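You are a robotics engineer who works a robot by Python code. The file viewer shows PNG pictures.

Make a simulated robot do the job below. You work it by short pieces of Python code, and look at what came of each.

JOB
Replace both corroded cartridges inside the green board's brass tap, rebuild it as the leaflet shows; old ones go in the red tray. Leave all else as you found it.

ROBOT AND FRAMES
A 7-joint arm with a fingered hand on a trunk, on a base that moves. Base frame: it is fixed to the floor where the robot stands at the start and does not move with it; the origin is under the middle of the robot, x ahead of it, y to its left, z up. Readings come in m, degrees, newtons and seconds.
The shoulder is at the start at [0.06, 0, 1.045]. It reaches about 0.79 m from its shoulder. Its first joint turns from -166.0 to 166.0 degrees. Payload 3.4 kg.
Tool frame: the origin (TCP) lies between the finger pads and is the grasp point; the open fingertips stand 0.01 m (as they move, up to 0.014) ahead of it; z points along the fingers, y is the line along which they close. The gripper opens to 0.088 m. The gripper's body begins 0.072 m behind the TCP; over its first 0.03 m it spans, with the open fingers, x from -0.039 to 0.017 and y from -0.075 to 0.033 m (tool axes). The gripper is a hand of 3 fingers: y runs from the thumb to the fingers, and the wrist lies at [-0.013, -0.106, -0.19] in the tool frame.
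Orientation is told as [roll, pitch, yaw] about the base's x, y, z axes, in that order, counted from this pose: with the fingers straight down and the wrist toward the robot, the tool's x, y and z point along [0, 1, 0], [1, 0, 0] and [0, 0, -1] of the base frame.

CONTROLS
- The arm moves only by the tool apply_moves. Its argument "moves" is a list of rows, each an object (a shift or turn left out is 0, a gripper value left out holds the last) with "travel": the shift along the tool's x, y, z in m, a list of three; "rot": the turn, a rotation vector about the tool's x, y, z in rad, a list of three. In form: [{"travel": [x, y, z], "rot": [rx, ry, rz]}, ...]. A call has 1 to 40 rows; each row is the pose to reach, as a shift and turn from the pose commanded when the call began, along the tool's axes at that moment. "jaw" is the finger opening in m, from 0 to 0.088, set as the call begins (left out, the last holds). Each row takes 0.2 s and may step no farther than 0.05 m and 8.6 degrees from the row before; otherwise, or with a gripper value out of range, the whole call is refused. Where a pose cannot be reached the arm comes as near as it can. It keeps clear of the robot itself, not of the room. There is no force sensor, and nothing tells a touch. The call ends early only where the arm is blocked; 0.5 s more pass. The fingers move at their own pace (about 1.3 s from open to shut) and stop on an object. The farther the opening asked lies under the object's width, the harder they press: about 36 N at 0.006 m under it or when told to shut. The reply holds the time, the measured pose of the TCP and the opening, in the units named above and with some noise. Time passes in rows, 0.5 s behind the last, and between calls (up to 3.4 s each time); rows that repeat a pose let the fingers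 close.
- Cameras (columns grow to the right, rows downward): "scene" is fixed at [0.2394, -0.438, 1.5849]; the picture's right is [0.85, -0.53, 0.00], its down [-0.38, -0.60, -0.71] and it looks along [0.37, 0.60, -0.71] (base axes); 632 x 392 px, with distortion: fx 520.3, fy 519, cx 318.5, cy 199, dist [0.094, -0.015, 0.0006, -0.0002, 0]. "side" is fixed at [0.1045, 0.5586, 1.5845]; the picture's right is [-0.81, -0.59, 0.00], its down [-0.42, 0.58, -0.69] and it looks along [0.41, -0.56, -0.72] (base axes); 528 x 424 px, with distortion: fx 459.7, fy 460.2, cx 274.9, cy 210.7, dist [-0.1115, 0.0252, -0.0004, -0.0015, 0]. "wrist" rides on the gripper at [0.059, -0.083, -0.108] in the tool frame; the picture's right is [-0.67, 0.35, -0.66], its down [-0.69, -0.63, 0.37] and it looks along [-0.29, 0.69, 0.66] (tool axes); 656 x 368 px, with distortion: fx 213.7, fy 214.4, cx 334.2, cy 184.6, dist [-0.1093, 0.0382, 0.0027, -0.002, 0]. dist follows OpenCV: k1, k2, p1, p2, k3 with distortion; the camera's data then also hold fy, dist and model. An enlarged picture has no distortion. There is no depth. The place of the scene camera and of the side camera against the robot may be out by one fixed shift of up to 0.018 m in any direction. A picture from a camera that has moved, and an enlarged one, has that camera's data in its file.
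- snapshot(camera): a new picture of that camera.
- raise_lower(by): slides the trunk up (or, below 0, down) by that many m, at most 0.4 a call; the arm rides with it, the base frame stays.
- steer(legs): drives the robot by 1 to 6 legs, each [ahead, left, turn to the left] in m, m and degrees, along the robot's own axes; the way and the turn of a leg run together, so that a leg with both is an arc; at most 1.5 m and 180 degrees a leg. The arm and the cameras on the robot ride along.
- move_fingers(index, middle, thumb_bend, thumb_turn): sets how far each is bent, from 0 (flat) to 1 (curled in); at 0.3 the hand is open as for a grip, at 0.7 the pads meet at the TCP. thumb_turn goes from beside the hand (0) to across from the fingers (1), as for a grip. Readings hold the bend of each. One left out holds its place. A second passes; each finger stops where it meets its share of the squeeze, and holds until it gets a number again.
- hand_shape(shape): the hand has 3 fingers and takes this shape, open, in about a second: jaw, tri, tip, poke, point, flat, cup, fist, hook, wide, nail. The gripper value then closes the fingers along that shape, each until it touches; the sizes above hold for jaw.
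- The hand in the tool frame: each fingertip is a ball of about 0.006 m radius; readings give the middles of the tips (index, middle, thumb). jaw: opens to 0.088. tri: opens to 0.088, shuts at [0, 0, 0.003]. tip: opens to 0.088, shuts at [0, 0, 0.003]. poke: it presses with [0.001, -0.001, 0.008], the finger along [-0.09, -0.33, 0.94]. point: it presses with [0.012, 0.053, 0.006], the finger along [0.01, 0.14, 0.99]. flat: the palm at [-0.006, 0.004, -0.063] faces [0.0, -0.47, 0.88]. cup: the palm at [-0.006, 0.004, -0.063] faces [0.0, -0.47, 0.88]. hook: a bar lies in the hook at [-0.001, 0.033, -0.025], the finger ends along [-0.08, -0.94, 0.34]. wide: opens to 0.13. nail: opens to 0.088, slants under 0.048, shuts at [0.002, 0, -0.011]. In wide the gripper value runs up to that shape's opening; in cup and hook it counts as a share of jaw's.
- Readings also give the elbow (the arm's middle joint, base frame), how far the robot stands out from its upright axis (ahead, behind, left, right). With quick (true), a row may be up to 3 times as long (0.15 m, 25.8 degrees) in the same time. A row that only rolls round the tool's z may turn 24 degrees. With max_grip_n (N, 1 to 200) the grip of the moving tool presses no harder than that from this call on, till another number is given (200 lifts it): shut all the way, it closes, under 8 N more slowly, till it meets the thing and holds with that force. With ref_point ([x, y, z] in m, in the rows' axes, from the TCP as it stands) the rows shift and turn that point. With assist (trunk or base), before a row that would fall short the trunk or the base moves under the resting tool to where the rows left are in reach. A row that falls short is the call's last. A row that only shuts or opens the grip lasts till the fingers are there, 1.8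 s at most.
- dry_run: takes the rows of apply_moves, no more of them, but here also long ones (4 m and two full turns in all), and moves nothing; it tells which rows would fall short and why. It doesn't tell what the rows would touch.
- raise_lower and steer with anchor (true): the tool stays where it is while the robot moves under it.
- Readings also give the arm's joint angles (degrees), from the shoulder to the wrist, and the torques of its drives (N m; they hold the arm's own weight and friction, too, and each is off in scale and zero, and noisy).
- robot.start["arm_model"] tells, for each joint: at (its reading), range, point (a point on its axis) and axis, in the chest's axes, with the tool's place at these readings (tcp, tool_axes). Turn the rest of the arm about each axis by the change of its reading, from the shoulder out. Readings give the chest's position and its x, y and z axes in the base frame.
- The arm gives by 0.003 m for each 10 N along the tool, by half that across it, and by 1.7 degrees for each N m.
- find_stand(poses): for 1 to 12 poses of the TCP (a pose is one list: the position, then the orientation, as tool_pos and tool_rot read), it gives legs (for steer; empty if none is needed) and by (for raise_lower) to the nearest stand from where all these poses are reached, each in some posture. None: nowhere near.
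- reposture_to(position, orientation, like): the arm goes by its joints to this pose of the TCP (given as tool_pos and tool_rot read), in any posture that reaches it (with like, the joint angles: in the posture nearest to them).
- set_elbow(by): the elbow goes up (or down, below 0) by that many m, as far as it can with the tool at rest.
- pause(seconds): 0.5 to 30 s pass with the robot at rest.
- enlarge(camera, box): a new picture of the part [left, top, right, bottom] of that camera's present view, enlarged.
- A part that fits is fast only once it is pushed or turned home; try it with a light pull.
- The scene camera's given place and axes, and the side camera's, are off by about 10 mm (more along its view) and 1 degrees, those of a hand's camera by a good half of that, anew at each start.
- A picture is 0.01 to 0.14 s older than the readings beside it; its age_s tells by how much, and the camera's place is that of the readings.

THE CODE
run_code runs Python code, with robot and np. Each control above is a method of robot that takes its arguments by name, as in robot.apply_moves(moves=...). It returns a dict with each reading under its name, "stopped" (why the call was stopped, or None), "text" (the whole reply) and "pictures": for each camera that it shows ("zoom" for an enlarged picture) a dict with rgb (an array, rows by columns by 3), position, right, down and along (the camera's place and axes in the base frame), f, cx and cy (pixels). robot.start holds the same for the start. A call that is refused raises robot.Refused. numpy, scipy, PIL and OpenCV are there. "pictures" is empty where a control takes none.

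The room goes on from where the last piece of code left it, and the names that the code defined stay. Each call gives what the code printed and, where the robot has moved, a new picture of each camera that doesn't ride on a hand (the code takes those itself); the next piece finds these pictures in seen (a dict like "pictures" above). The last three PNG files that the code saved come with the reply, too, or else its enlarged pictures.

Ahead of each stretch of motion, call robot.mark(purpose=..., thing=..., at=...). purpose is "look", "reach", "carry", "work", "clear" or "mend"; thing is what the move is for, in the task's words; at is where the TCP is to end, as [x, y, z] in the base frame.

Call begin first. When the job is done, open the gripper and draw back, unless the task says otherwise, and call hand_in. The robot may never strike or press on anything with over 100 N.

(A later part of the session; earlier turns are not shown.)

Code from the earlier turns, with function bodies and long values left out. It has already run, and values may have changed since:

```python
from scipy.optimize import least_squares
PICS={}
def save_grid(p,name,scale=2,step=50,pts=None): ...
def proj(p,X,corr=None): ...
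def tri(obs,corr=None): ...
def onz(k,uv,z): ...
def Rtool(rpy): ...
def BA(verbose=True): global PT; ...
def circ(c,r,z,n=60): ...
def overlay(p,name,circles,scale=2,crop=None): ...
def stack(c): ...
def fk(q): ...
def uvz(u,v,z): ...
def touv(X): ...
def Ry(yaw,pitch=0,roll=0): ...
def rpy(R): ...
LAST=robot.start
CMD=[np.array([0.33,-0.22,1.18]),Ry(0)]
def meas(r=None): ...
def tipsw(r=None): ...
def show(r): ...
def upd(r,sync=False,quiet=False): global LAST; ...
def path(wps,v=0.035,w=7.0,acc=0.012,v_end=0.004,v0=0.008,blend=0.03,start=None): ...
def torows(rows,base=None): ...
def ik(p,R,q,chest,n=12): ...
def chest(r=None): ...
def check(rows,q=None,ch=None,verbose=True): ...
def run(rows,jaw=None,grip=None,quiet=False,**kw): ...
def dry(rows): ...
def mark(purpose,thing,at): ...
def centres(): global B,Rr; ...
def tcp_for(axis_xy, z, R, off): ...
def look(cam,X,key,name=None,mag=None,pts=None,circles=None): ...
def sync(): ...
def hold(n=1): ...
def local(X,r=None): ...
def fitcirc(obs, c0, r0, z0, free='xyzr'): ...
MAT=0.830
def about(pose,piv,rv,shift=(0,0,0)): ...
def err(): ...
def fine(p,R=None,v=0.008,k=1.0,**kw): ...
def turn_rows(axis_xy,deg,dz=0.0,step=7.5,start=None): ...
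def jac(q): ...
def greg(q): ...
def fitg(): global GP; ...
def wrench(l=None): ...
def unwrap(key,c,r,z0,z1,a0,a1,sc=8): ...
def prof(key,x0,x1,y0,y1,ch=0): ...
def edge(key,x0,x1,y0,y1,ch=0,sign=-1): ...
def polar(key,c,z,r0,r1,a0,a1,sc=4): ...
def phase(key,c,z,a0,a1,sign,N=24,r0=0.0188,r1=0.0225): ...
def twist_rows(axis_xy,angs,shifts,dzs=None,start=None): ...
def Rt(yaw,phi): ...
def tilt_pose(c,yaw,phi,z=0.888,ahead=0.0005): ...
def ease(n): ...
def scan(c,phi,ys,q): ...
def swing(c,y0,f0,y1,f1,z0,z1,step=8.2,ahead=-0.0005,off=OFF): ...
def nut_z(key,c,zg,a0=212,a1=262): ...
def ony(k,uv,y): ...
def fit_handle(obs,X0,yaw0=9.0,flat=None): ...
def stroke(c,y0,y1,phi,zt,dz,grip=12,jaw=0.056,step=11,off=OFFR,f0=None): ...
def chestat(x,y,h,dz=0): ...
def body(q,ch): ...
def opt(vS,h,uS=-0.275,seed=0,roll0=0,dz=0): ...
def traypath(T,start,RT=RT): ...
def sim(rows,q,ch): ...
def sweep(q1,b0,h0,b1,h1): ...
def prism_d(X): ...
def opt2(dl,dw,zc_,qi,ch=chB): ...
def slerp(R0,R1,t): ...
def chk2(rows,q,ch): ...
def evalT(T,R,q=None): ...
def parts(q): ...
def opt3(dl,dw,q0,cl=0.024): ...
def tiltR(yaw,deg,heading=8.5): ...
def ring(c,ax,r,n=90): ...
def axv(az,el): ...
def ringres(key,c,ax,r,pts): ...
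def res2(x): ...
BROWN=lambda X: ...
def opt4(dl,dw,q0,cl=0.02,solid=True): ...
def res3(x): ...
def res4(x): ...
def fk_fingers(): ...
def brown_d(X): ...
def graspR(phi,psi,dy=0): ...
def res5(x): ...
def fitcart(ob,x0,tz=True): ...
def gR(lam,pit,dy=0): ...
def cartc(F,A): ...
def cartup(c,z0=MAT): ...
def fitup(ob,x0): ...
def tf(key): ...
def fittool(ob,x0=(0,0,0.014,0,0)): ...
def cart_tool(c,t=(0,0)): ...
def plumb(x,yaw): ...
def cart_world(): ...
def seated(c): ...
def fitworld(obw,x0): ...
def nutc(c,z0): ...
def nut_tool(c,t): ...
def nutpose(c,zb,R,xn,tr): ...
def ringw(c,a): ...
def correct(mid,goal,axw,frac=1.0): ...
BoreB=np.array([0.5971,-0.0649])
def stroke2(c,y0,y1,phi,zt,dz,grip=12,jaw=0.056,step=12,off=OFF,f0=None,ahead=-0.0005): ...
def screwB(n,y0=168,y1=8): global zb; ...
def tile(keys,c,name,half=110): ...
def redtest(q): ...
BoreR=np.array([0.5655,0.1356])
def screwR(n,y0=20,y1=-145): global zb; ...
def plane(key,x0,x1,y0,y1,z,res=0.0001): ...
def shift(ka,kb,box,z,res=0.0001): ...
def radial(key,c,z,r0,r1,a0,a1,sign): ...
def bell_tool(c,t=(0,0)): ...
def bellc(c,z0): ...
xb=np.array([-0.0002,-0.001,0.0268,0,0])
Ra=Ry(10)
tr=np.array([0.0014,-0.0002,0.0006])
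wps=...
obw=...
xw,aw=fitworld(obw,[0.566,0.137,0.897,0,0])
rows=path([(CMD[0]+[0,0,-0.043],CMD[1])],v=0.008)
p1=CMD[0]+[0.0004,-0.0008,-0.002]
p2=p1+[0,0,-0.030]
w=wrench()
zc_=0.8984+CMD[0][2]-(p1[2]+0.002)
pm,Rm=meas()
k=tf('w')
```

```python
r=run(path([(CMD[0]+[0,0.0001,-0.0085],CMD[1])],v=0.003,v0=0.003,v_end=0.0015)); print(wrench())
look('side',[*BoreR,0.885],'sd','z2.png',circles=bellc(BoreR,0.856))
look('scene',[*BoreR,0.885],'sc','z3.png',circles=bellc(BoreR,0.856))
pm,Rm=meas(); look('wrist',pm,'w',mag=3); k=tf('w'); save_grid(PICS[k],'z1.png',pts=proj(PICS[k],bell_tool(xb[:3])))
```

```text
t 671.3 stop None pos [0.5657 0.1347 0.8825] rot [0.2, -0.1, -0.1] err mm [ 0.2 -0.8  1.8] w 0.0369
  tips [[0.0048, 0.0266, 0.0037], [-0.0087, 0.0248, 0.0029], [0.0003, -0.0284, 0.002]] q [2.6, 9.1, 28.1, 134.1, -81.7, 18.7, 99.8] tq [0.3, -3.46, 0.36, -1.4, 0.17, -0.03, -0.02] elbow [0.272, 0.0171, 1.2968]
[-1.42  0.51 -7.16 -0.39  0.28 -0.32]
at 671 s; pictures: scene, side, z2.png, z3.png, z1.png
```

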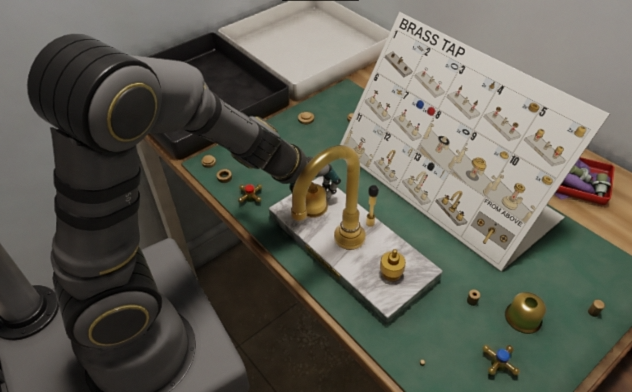

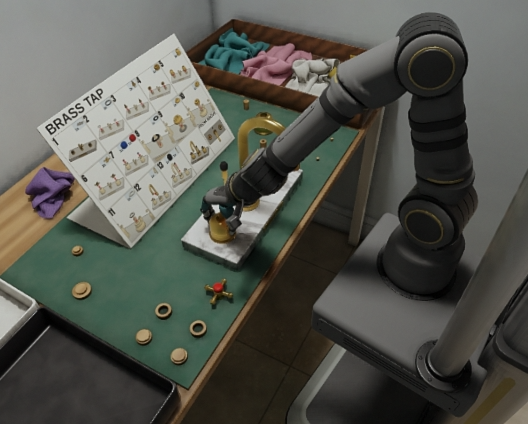

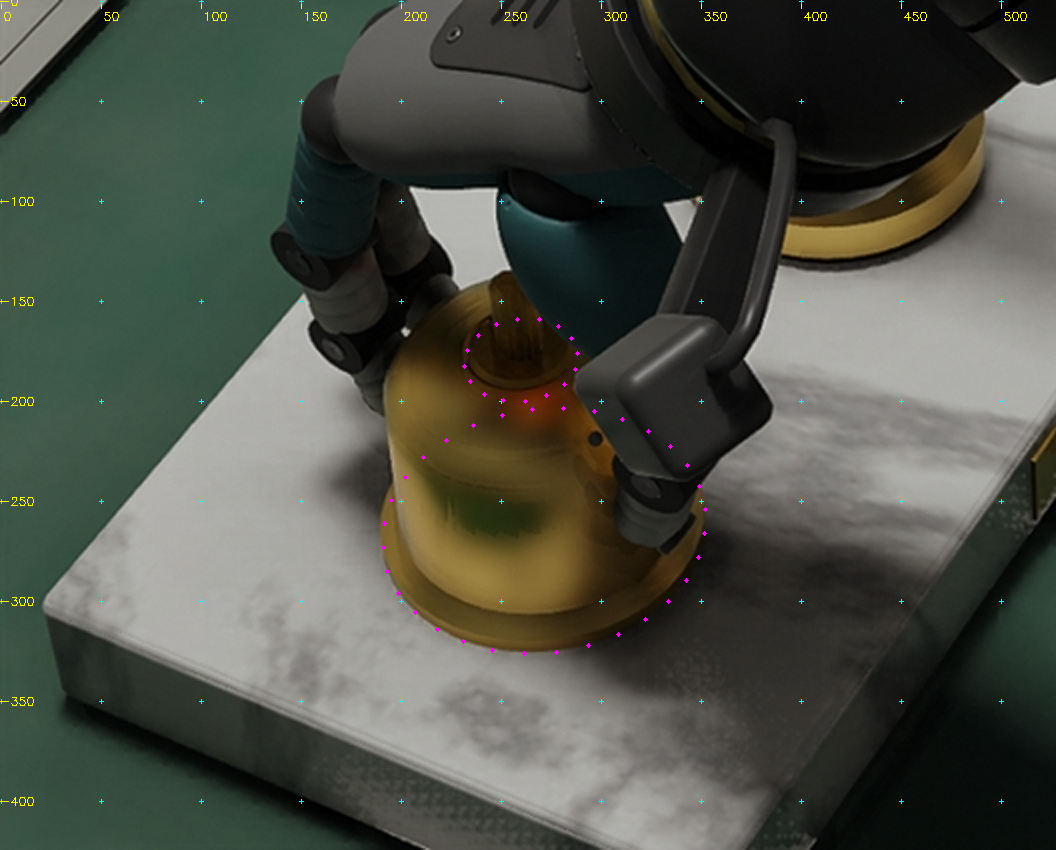

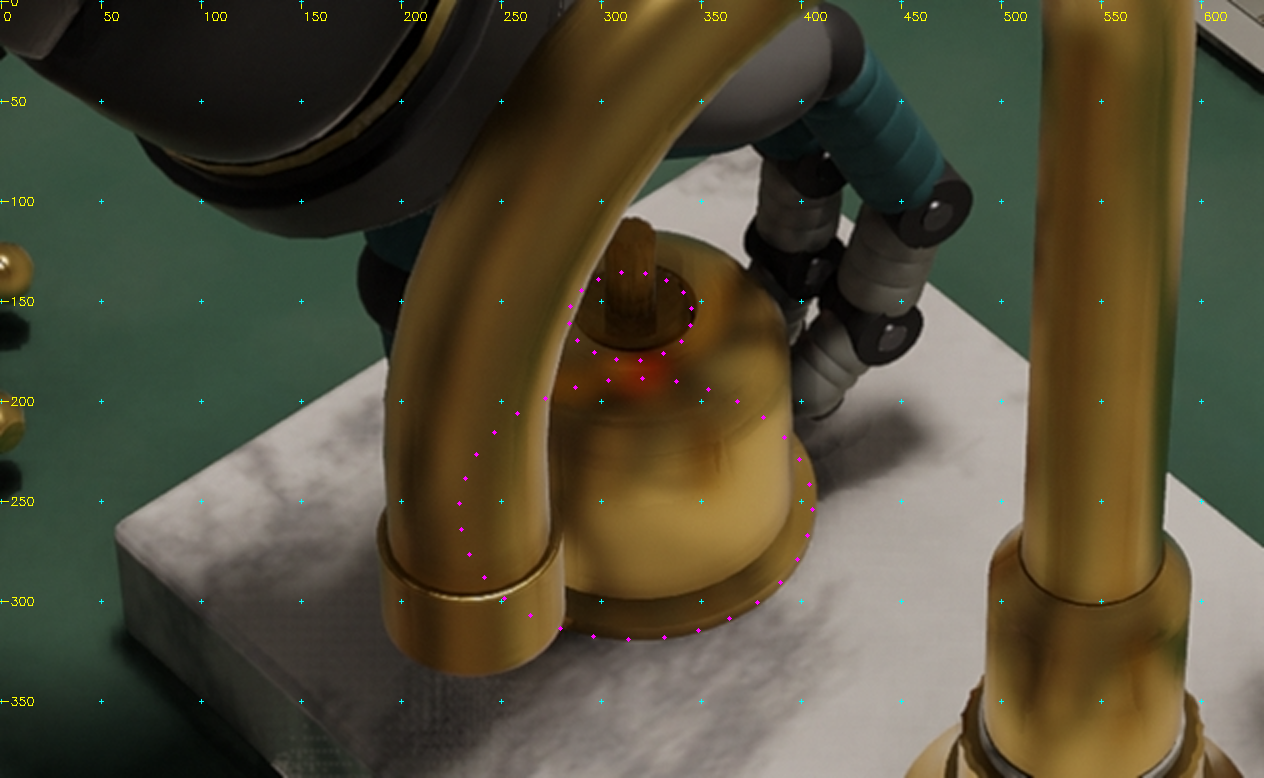

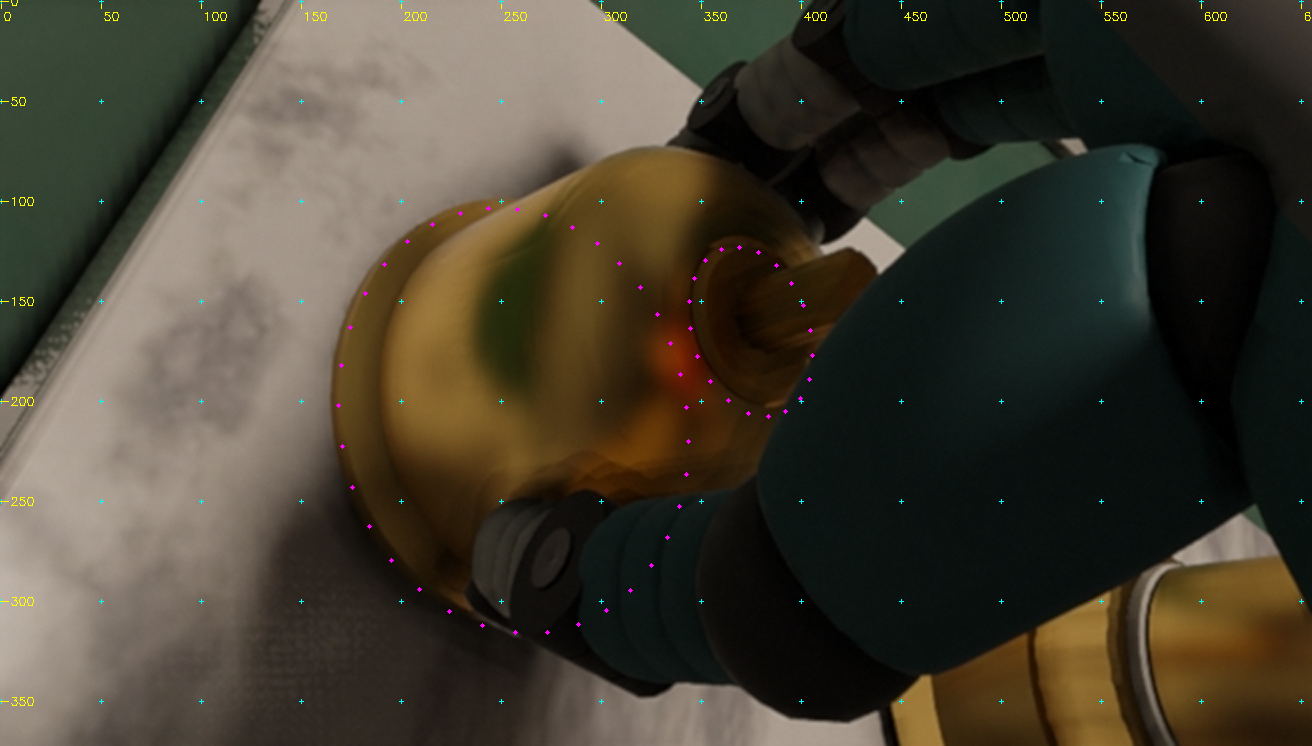

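```python
bB=np.array([0.7353,-0.2312])
look('scene',[*bB,0.855],'sc','z3.png',circles=bellc(bB,MAT))
look('side',[*bB,0.855],'sd','z2.png',circles=bellc(bB,MAT))
RB=Ry(8); gB=tcp_for(bB,0.856,RB,(-0.001,-0.001))-np.array([0.001,0,0])
p0=CMD[0].copy()
wps=[(p0+[0.002,0.002,0.065],Ry(0)),([0.62,0.15,1.03],Ry(0,8)),([0.685,0.07,1.14],Ry(5,15)),([0.72,-0.06,1.13],Ry(8,10)),([0.735,-0.21,0.98],RB),(gB+[0,0,0.07],RB),(gB+[0,0,0.036],RB)]
rows=path(wps,v=0.042,blend=0.04,v0=0.008); check(rows); print(sim(rows,np.array(LAST['joint angles']),chest())[::2])
```

```text
rows 22 clear {'spout': (0.033, 0, 8), 'leaf': (0.067, 21, 1), 'knob': (0.065, 0, 1)} ikerr 0.0002 q [ 51.  51.  32.  71.  -1.  34. -43.] elbow [ 0.3541 -0.1579  1.1845]
[[  4.   7.  29. 134. -74.  19.  92.   0.]
 [  9.  -0.  33. 127. -37.  24.  55.   0.]
 [ 10.   6.  32. 106. -21.  43.  34.   0.]
 [ 13.  13.  31.  85. -15.  59.  19.   0.]
 [ 15.  24.  30.  62. -15.  74.   7.   0.]
 [ 23.  28.  30.  56. -11.  74.  -5.   0.]
 [ 32.  31.  30.  60.  -7.  65. -16.   0.]
 [ 41.  33.  31.  68.  -3.  53. -25.   0.]
 [ 48.  40.  32.  70.  -0.  44. -35.   0.]
 [ 50.  47.  33.  70.  -0.  38. -41.   0.]
 [ 51.  51.  32.  71.  -0.  35. -43.   0.]]
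at 671 s; pictures: z3.png, z2.png
```

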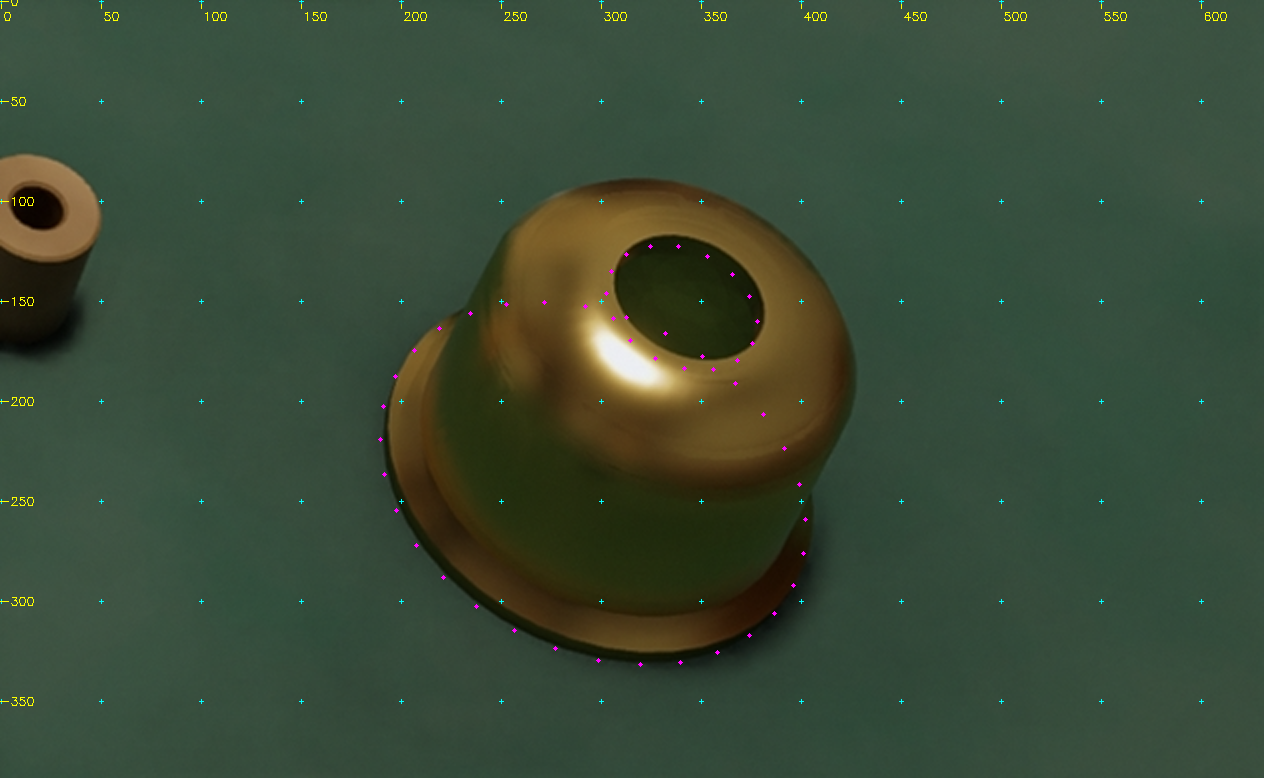

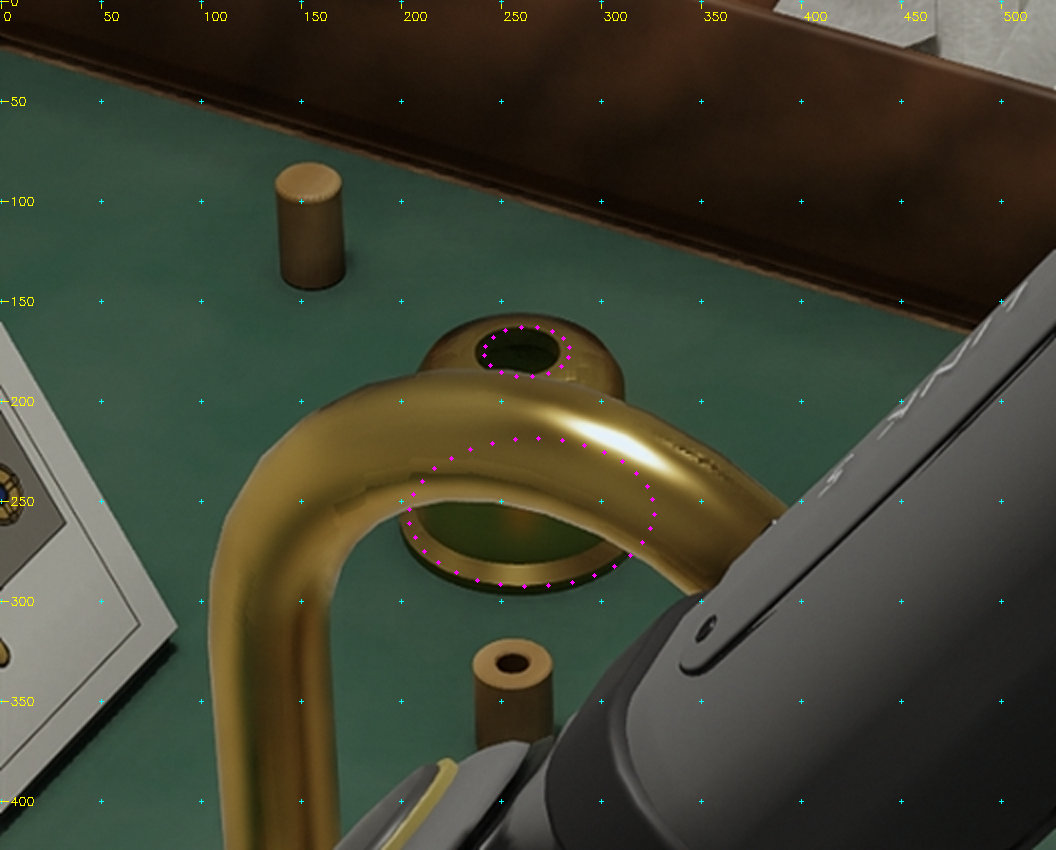

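```python
obw=[('sc',-0.002,0.0279,[(388,420),(400,490),(450,565),(520,620),(600,648),(660,652),(740,635),(790,595),(812,530),(405,355)]),
     ('sc',-0.0455,0.0097,[(614,285),(630,248),(670,235),(725,252),(764,310),(750,347),(710,360),(650,337)]),
     ('sd',-0.002,0.0279,[(402,520),(440,565),(515,585),(590,572)]),
     ('sd',-0.0455,0.0097,[(476,353),(490,334),(520,327),(550,336),(560,352),(540,371)])]
xw,aw=fitworld(obw,[0.737,-0.230,0.83,0,0]); bB=xw[:2].copy()
gB=tcp_for(bB,0.8555,RB,(-0.0005,-0.001))-np.array([0.0016,0,0])
mark('clear','red side bell',p0+[0,0,0.06])
run([(p0+[0,0,0.0016],CMD[1])]*3,jaw=0.068,quiet=True); p0=CMD[0].copy()
wps=[(p0+[0.002,0.002,0.065],Ry(0)),([0.62,0.15,1.03],Ry(0,8)),([0.685,0.07,1.14],Ry(5,15)),([0.72,-0.06,1.13],Ry(8,10)),([0.735,-0.21,0.98],RB),(gB+[0,0,0.07],RB),(gB,RB)]
rows=path(wps,v=0.042,blend=0.04,v0=0.008); check(rows); print(LAST['grip_width'])
mark('reach','blue side bell',gB)
run(rows)
pm,Rm=meas()
look('wrist',pm,'w',mag=3); k=tf('w'); save_grid(PICS[k],'z1.png',pts=proj(PICS[k],bell_tool([-0.0005,-0.001,0.026])))
look('scene',[*bB,0.855],'sc','z3.png',circles=bellc(bB,MAT),pts=tipsw())
look('side',[*BoreR,0.885],'sd','z2.png',circles=bellc(BoreR,0.858))
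```

```text
world ref [ 0.7372 -0.2306  0.8298] down axis deg [-0.5 -0.1] rms 1.6
rows 22 clear {'spout': (0.033, 0, 8), 'leaf': (0.058, 21, 1), 'knob': (0.065, 0, 1)} ikerr 0.0001 q [ 50.  56.  32.  71.  -1.  30. -45.] elbow [ 0.3613 -0.1642  1.1679]
0.0671
t 677.8 stop None pos [ 0.7348 -0.2312  0.8546] rot [0.0, 0.3, 7.8] err mm [-1.7 -1.2 -0.9] w 0.069
  tips [[0.0054, 0.0394, 0.0039], [-0.0094, 0.0398, 0.0029], [-0.0008, -0.0408, 0.0025]] q [51.4, 56.0, 33.6, 71.6, -4.1, 29.6, -42.4] tq [-0.32, -13.7, 2.57, -4.38, 0.15, -0.36, 0.1] elbow [0.3562, -0.1657, 1.1664]
at 678 s; pictures: scene, side, z1.png, z3.png, z2.png
```

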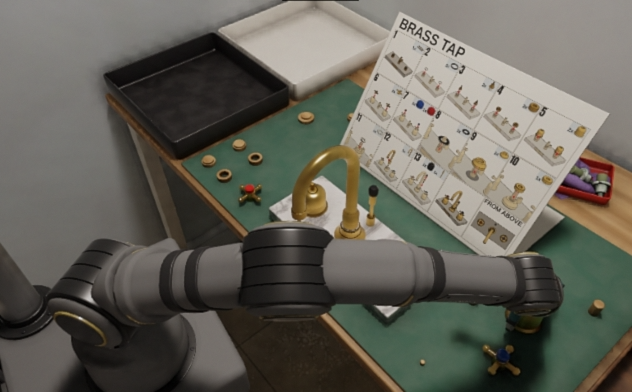

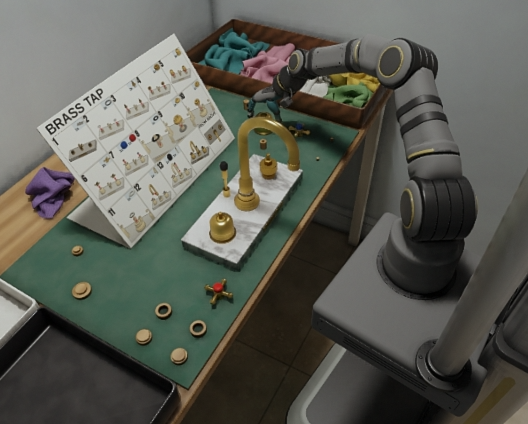

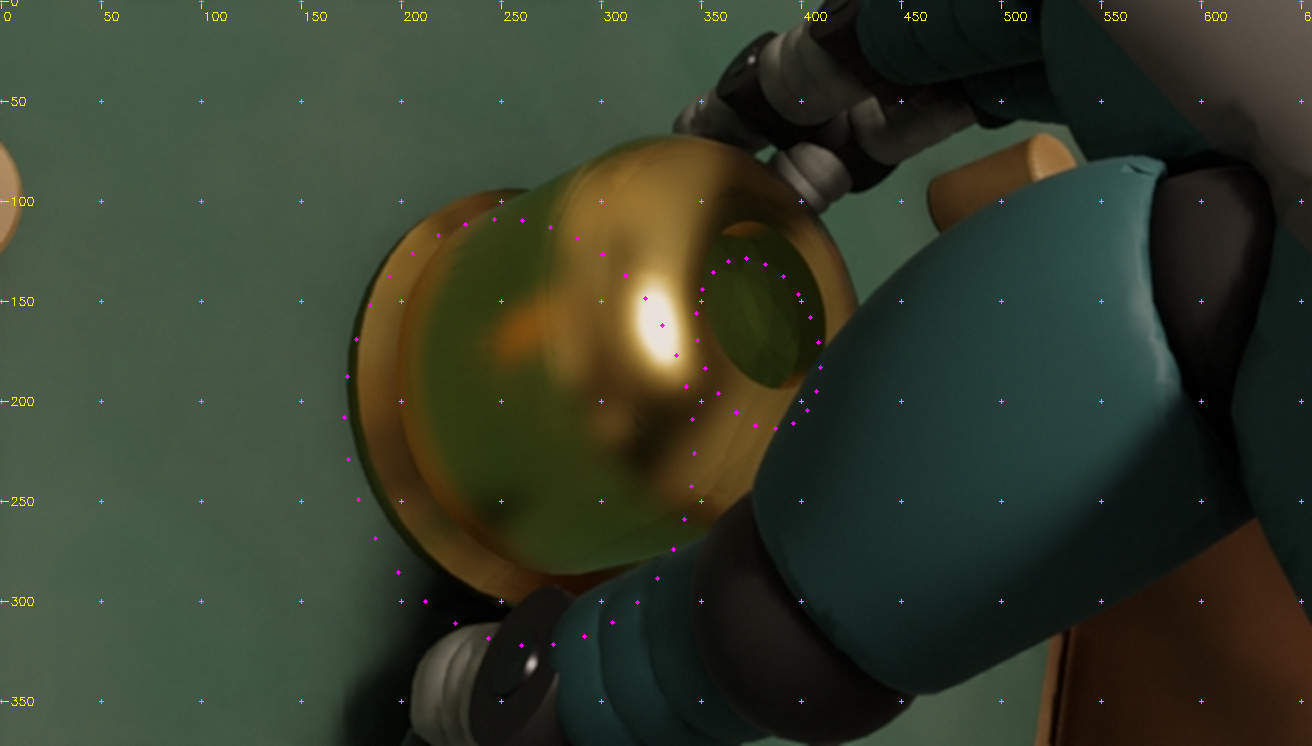

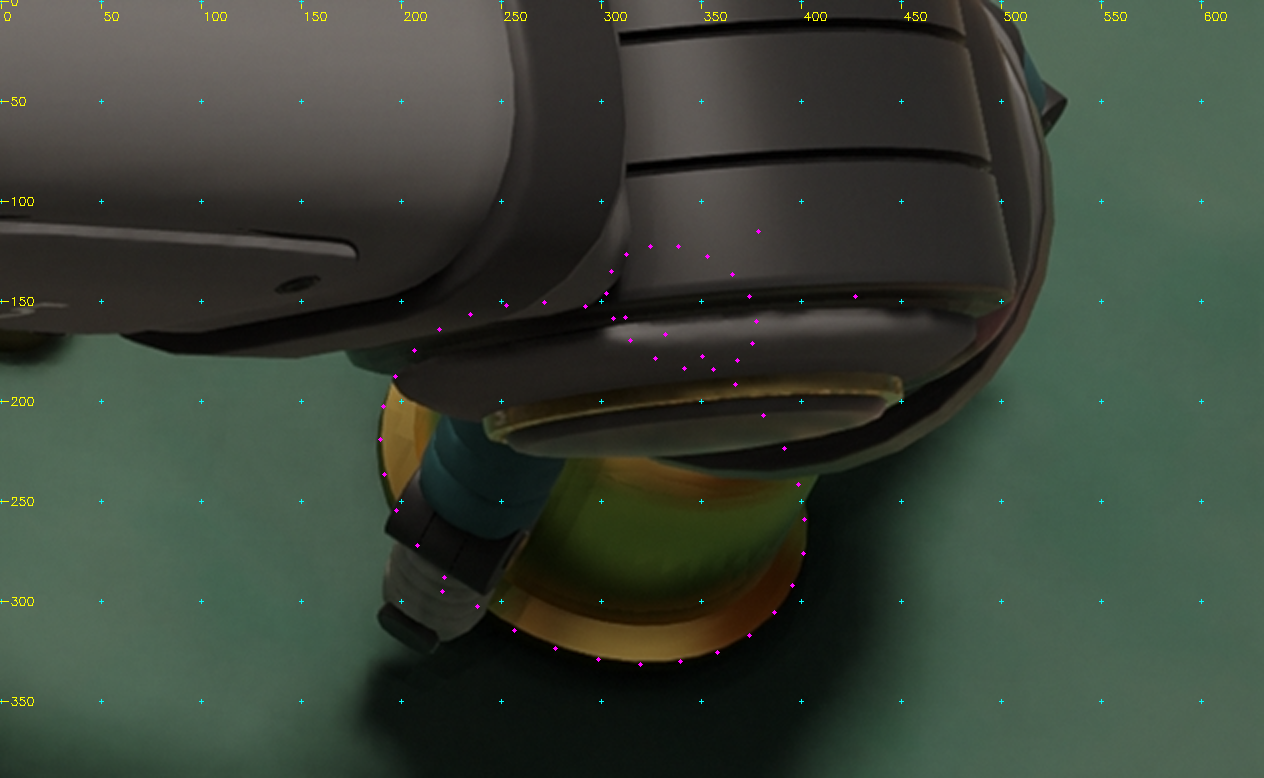

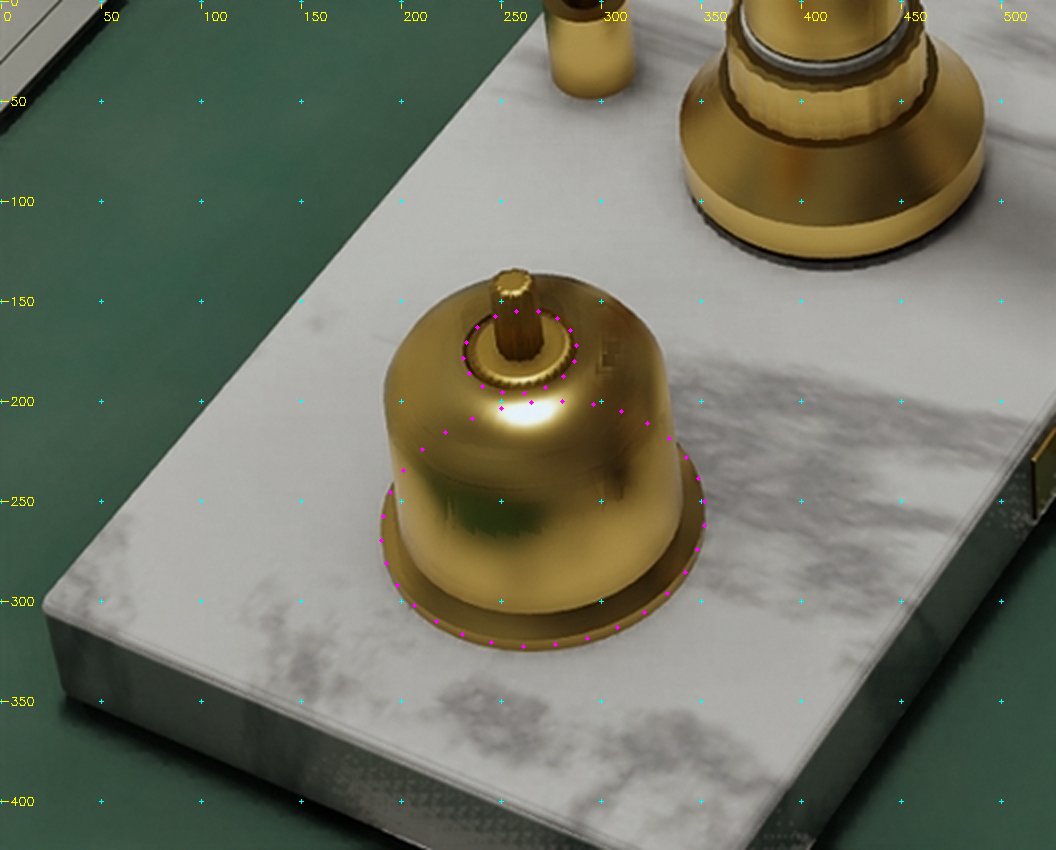

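```python
ob=[('w',-0.0455,0.0097,[(750,222),(715,245),(703,290),(725,355),(780,389),(815,365),(825,320),(800,255)]),
    ('w',-0.002,0.0279,[(505,189),(440,208),(385,270),(357,380),(385,495),(440,565),(505,602)])]
for zz in (0.024,0.025,0.026):
    def res(c): 
        c3=np.array([c[0],c[1],zz]); return np.concatenate([ringres(k+'T',c3+s*np.array([0,0,1.]),np.array([0,0,1.]),r_,pts) for k,s,r_,pts in ob])
    so=least_squares(res,[0,0],x_scale=1e-3); print(zz,so.x,so.fun.std())
    if zz==0.025: cb=so.x
d=np.array([cb[0]+0.0005,cb[1]+0.001,0]); print(d); assert np.linalg.norm(d)<0.006
p=CMD[0]+CMD[1]@(d*0.85)
run([(p,CMD[1])]*7,jaw=0.0,grip=20); print(wrench())
mark('carry','blue side bell',[*BoreB,0.884])
r=run(path([(CMD[0]+[0,0,0.025],CMD[1])],v=0.012,v0=0.004,v_end=0.01))
pm,Rm=meas()
look('wrist',pm,'w',mag=3); k=tf('w'); save_grid(PICS[k],'z1.png',pts=proj(PICS[k],bell_tool([-0.0002,-0.001,0.0255])))
```

```text
0.024 [0.0017 0.0023] 2.382976886205473
0.025 [0.0012 0.0029] 1.7333021667648134
0.026 [0.0008 0.0035] 1.8759929102214066
[0.0017 0.0039 0.    ]
t 679.8 stop None pos [ 0.7374 -0.2289  0.8545] rot [0.0, 0.3, 7.8] err mm [-2.2 -0.8 -1. ] w 0.0386
  tips [[0.0065, 0.0248, 0.003], [-0.0093, 0.025, 0.0028], [-0.0002, -0.0287, 0.0024]] q [50.6, 56.3, 33.2, 70.7, -4.2, 29.8, -41.9] tq [-0.12, -13.28, 2.96, -4.89, 0.17, -0.3, 0.07] elbow [0.3628, -0.1672, 1.1655]
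[ 1.97 -0.55  1.26  0.17  0.55  0.13]
t 680.9 stop None pos [ 0.7384 -0.2284  0.8808] rot [0.0, 0.3, 7.8] err mm [-1.2 -0.3  0.3] w 0.0376
  tips [[0.0065, 0.0248, 0.003], [-0.0093, 0.025, 0.0028], [0.0003, -0.0294, 0.0029]] q [50.7, 53.3, 33.6, 70.6, -3.7, 32.5, -40.9] tq [-0.01, -14.77, 3.26, -5.6, 0.28, -0.4, 0.08] elbow [0.3593, -0.1624, 1.1796]
at 681 s; pictures: scene, side, z1.png
```

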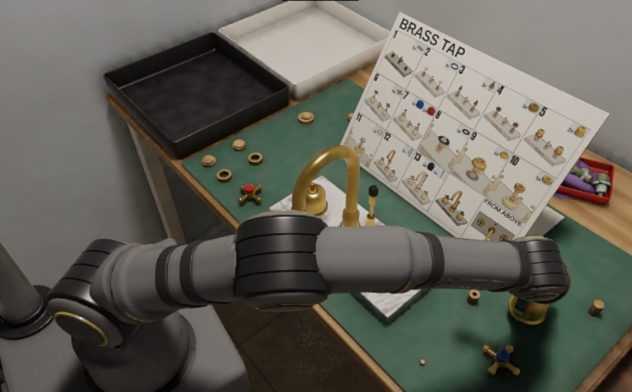

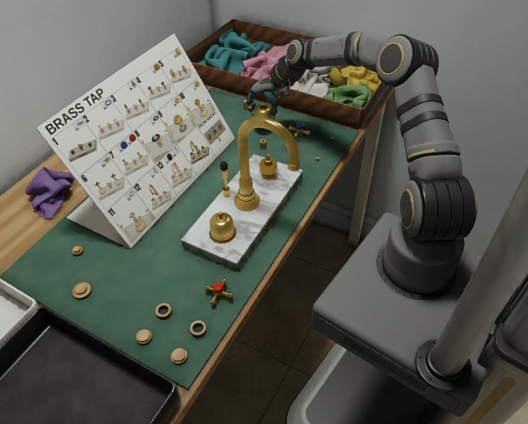

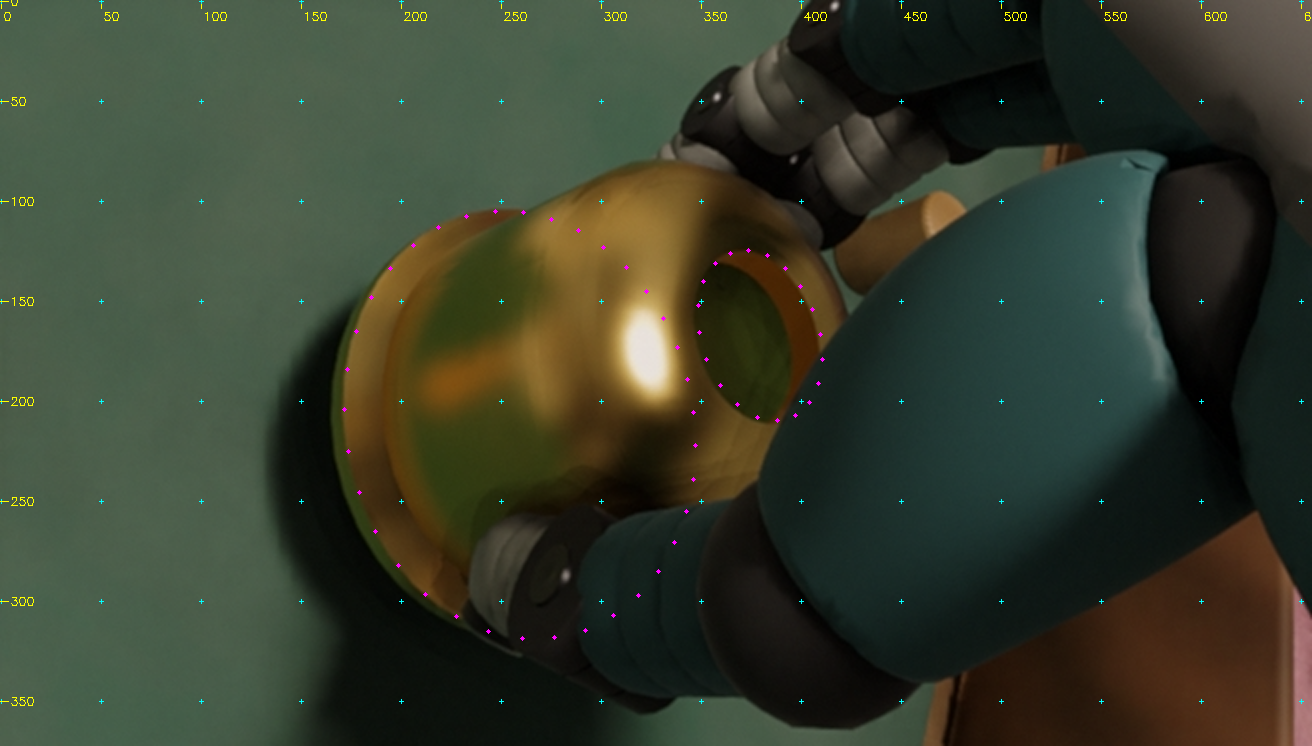

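```python
xb=np.array([-0.0001,-0.0014,0.0255,0,0]); Ra=Ry(50); tr=np.array([0.0008,0.0,0.0])
wps=[(CMD[0]+[-0.012,0.012,0.075],Ry(14)),nutpose(BoreB+[0.03,-0.035],0.947,Ry(40),xb,tr),nutpose(BoreB,0.94,Ra,xb,tr),nutpose(BoreB,0.898,Ra,xb,tr)]
rows=path(wps,v=0.032,blend=0.02,v0=0.012); check(rows); print(np.round([p+R@xb[:3] for p,R in rows],4))
mark('carry','blue side bell',rows[-1][0])
r=run(rows)
pm,Rm=meas(); print(wrench())
look('wrist',pm+Rm@[0,0,0.02],'w',mag=3); k=tf('w'); save_grid(PICS[k],'z1.png',pts=proj(PICS[k],bell_tool(xb[:3])))
look('side',[*BoreB,0.905],'sd','z2.png',circles=bellc(BoreB,0.898))
look('scene',[*BoreB,0.905],'sc','z3.png',circles=bellc(BoreB,0.898))
```

```text
rows 12 clear {'spout': (0.047, 9, 1), 'leaf': (0.063, 0, 1), 'knob': (0.048, 11, 1)} ikerr 0.0001 q [ 79.  33.  64. 112.   9.  40. -78.] elbow [ 0.2607 -0.1449  1.2558]
[[ 0.7354 -0.2256  0.8723]
 [ 0.7309 -0.2212  0.9005]
 [ 0.7215 -0.2109  0.9277]
 [ 0.7016 -0.1877  0.9342]
 [ 0.6811 -0.1639  0.9377]
 [ 0.6607 -0.1401  0.9411]
 [ 0.6403 -0.1163  0.9446]
 [ 0.6199 -0.0924  0.9452]
 [ 0.602  -0.0715  0.9388]
 [ 0.5963 -0.0649  0.92  ]
 [ 0.5963 -0.0649  0.9055]
 [ 0.5963 -0.0649  0.898 ]]
t 683.9 stop None pos [ 0.5968 -0.0623  0.9241] rot [0.3, 0.1, 50.0] err mm [-0.3  1.5  0.6] w 0.0374
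  tips [[0.0056, 0.0255, 0.0024], [-0.0093, 0.025, 0.0028], [0.0005, -0.0297, 0.0031]] q [78.7, 33.3, 64.5, 111.8, 8.0, 39.9, -77.1] tq [0.43, -6.7, 3.32, -4.18, 0.39, -0.21, 0.01] elbow [0.2583, -0.1468, 1.2542]
[ 0.01 -0.21  0.99  0.08 -0.08  0.01]
at 684 s; pictures: scene, side, z1.png, z2.png, z3.png
```

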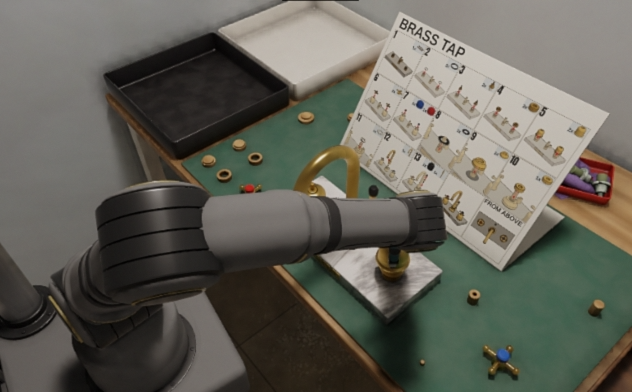

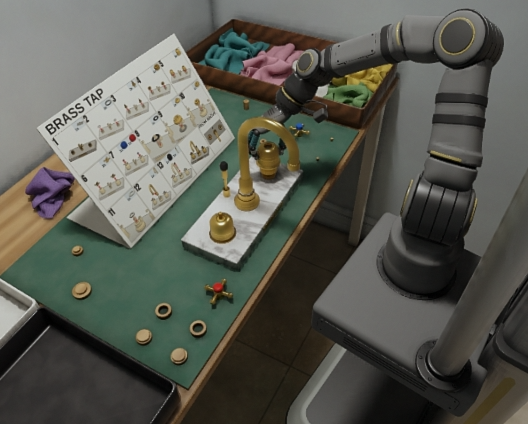

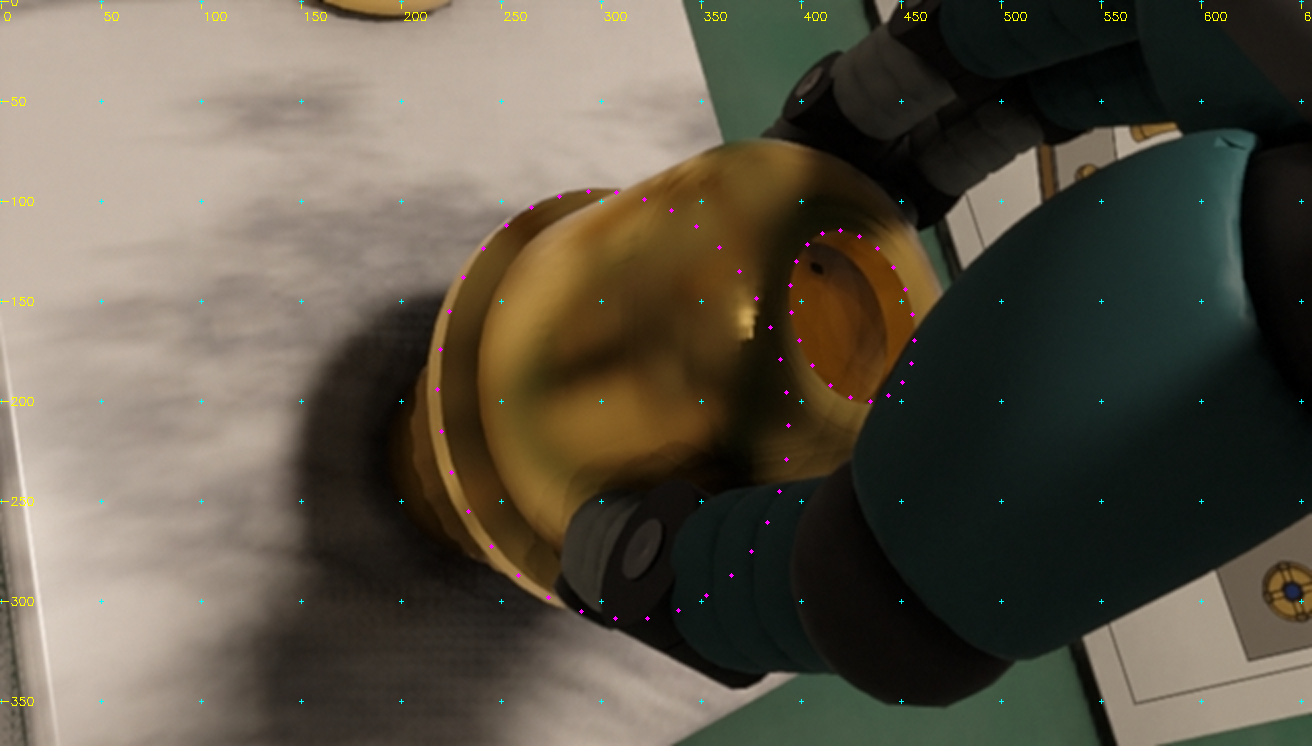

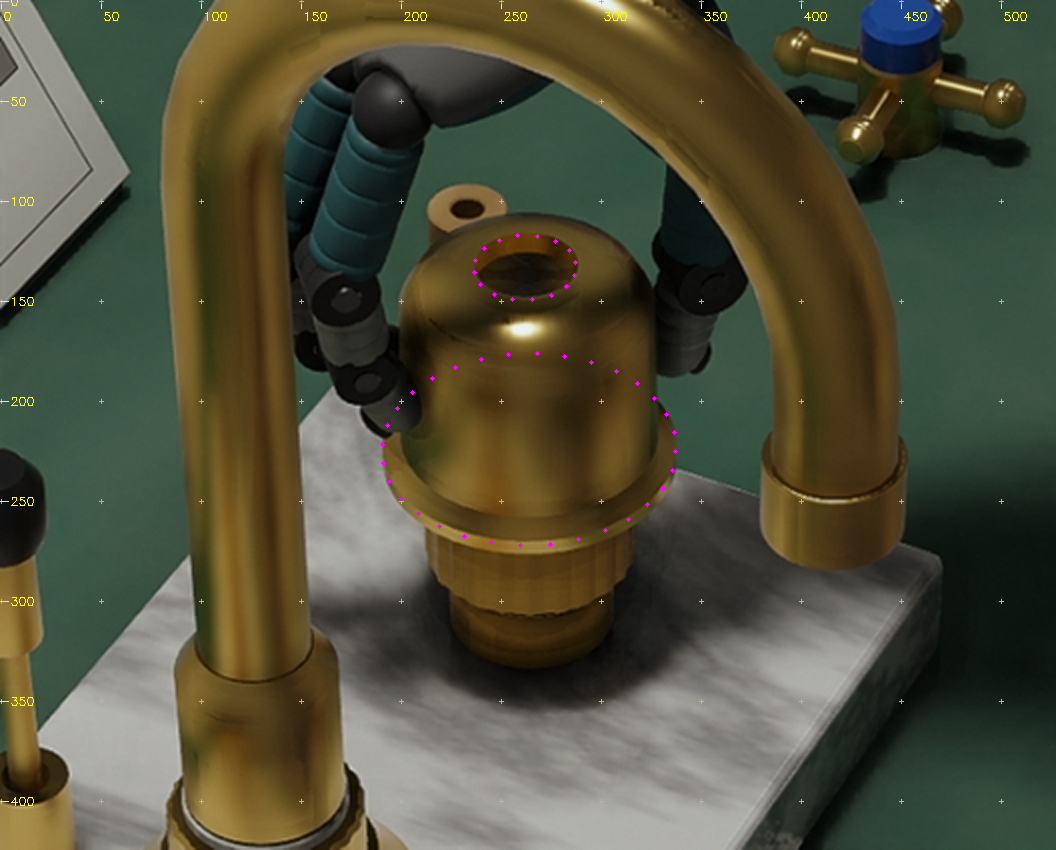

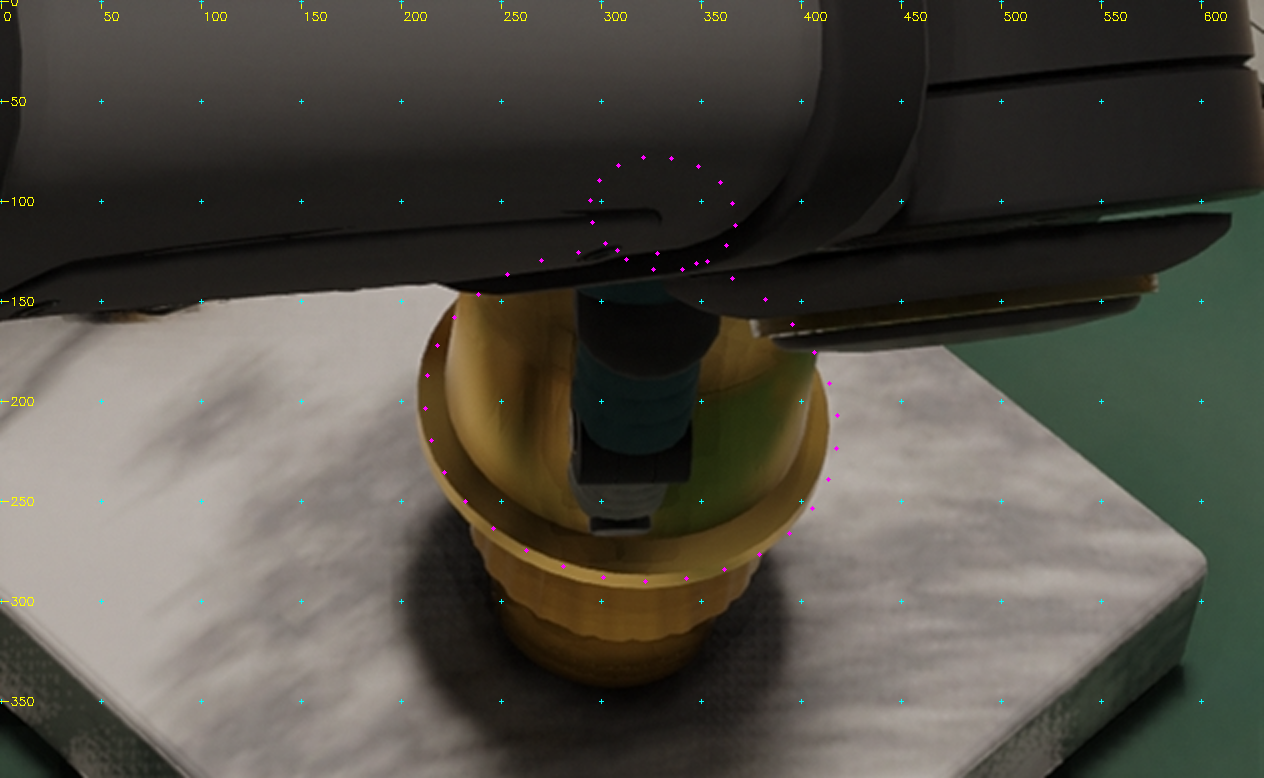

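```python
obw=[('sc',-0.002,0.0279,[(418,400),(428,345),(440,465),(490,522),(560,560),(640,575),(720,563),(790,520),(828,430)]),
     ('sd',-0.002,0.0279,[(384,455),(410,500),(470,532),(535,541),(600,528),(655,495),(676,450)]),
     ('sd',-0.0455,0.0097,[(475,266),(490,243),(525,233),(562,242),(578,266),(560,290),(525,298),(490,289)])]
xw,aw=fitworld(obw,[0.597,-0.065,0.898,0,0]); print('hole',xw[:3]-0.044*aw)
d=BoreB-(xw[:3]-0.015*aw)[:2]; print(d); assert np.linalg.norm(d)<0.003
p1=CMD[0]+np.r_[d*0.8,-0.002]; z0=xw[2]-CMD[0][2]
mark('carry','blue side bell',np.r_[p1[:2],0.857-z0])
r=run([(p1,CMD[1])]+path([(p1+[0,0,-0.012],CMD[1])],v=0.005,v0=0.003,v_end=0.004,start=(p1,CMD[1])),quiet=True); w=wrench(); print(w,err())
if abs(err()[2])<0.003 and w[2]>-6:
    r=run(path([(np.r_[p1[:2],0.8645-z0],CMD[1])],v=0.007,v0=0.004,v_end=0.003)); print(wrench())
zc_=z0+CMD[0][2]; print(zc_)
look('side',[*BoreB,0.885],'sd','z2.png',circles=bellc(BoreB,zc_))
look('scene',[*BoreB,0.885],'sc','z3.png',circles=bellc(BoreB,zc_))
pm,Rm=meas(); look('wrist',pm,'w',mag=3); k=tf('w'); save_grid(PICS[k],'z1.png',pts=proj(PICS[k],bell_tool(xb[:3])))
```

```text
world ref [ 0.5962 -0.0642  0.8994] down axis deg [-0.3  0.4] rms 1.1
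hole [ 0.5964 -0.0645  0.9434]
[ 0.0008 -0.0006]
[ 2.34 -0.04 -0.01  0.09  0.32  0.18] [-0.0008  0.0008  0.0014]
t 686.2 stop None pos [ 0.5964 -0.0641  0.8893] rot [0.3, 0.1, 50.0] err mm [-1.4  0.2  0.7] w 0.0374
  tips [[0.0056, 0.0255, 0.0024], [-0.0093, 0.025, 0.0028], [0.0005, -0.0297, 0.0031]] q [75.4, 37.9, 60.3, 112.8, 5.5, 35.1, -78.3] tq [-0.08, -7.32, 3.74, -3.77, 0.32, -0.2, 0.02] elbow [0.2726, -0.1595, 1.2436]
[ 1.56  0.47  0.38 -0.04  0.2   0.09]
0.8645
at 686 s; pictures: scene, side, z2.png, z3.png, z1.png
```

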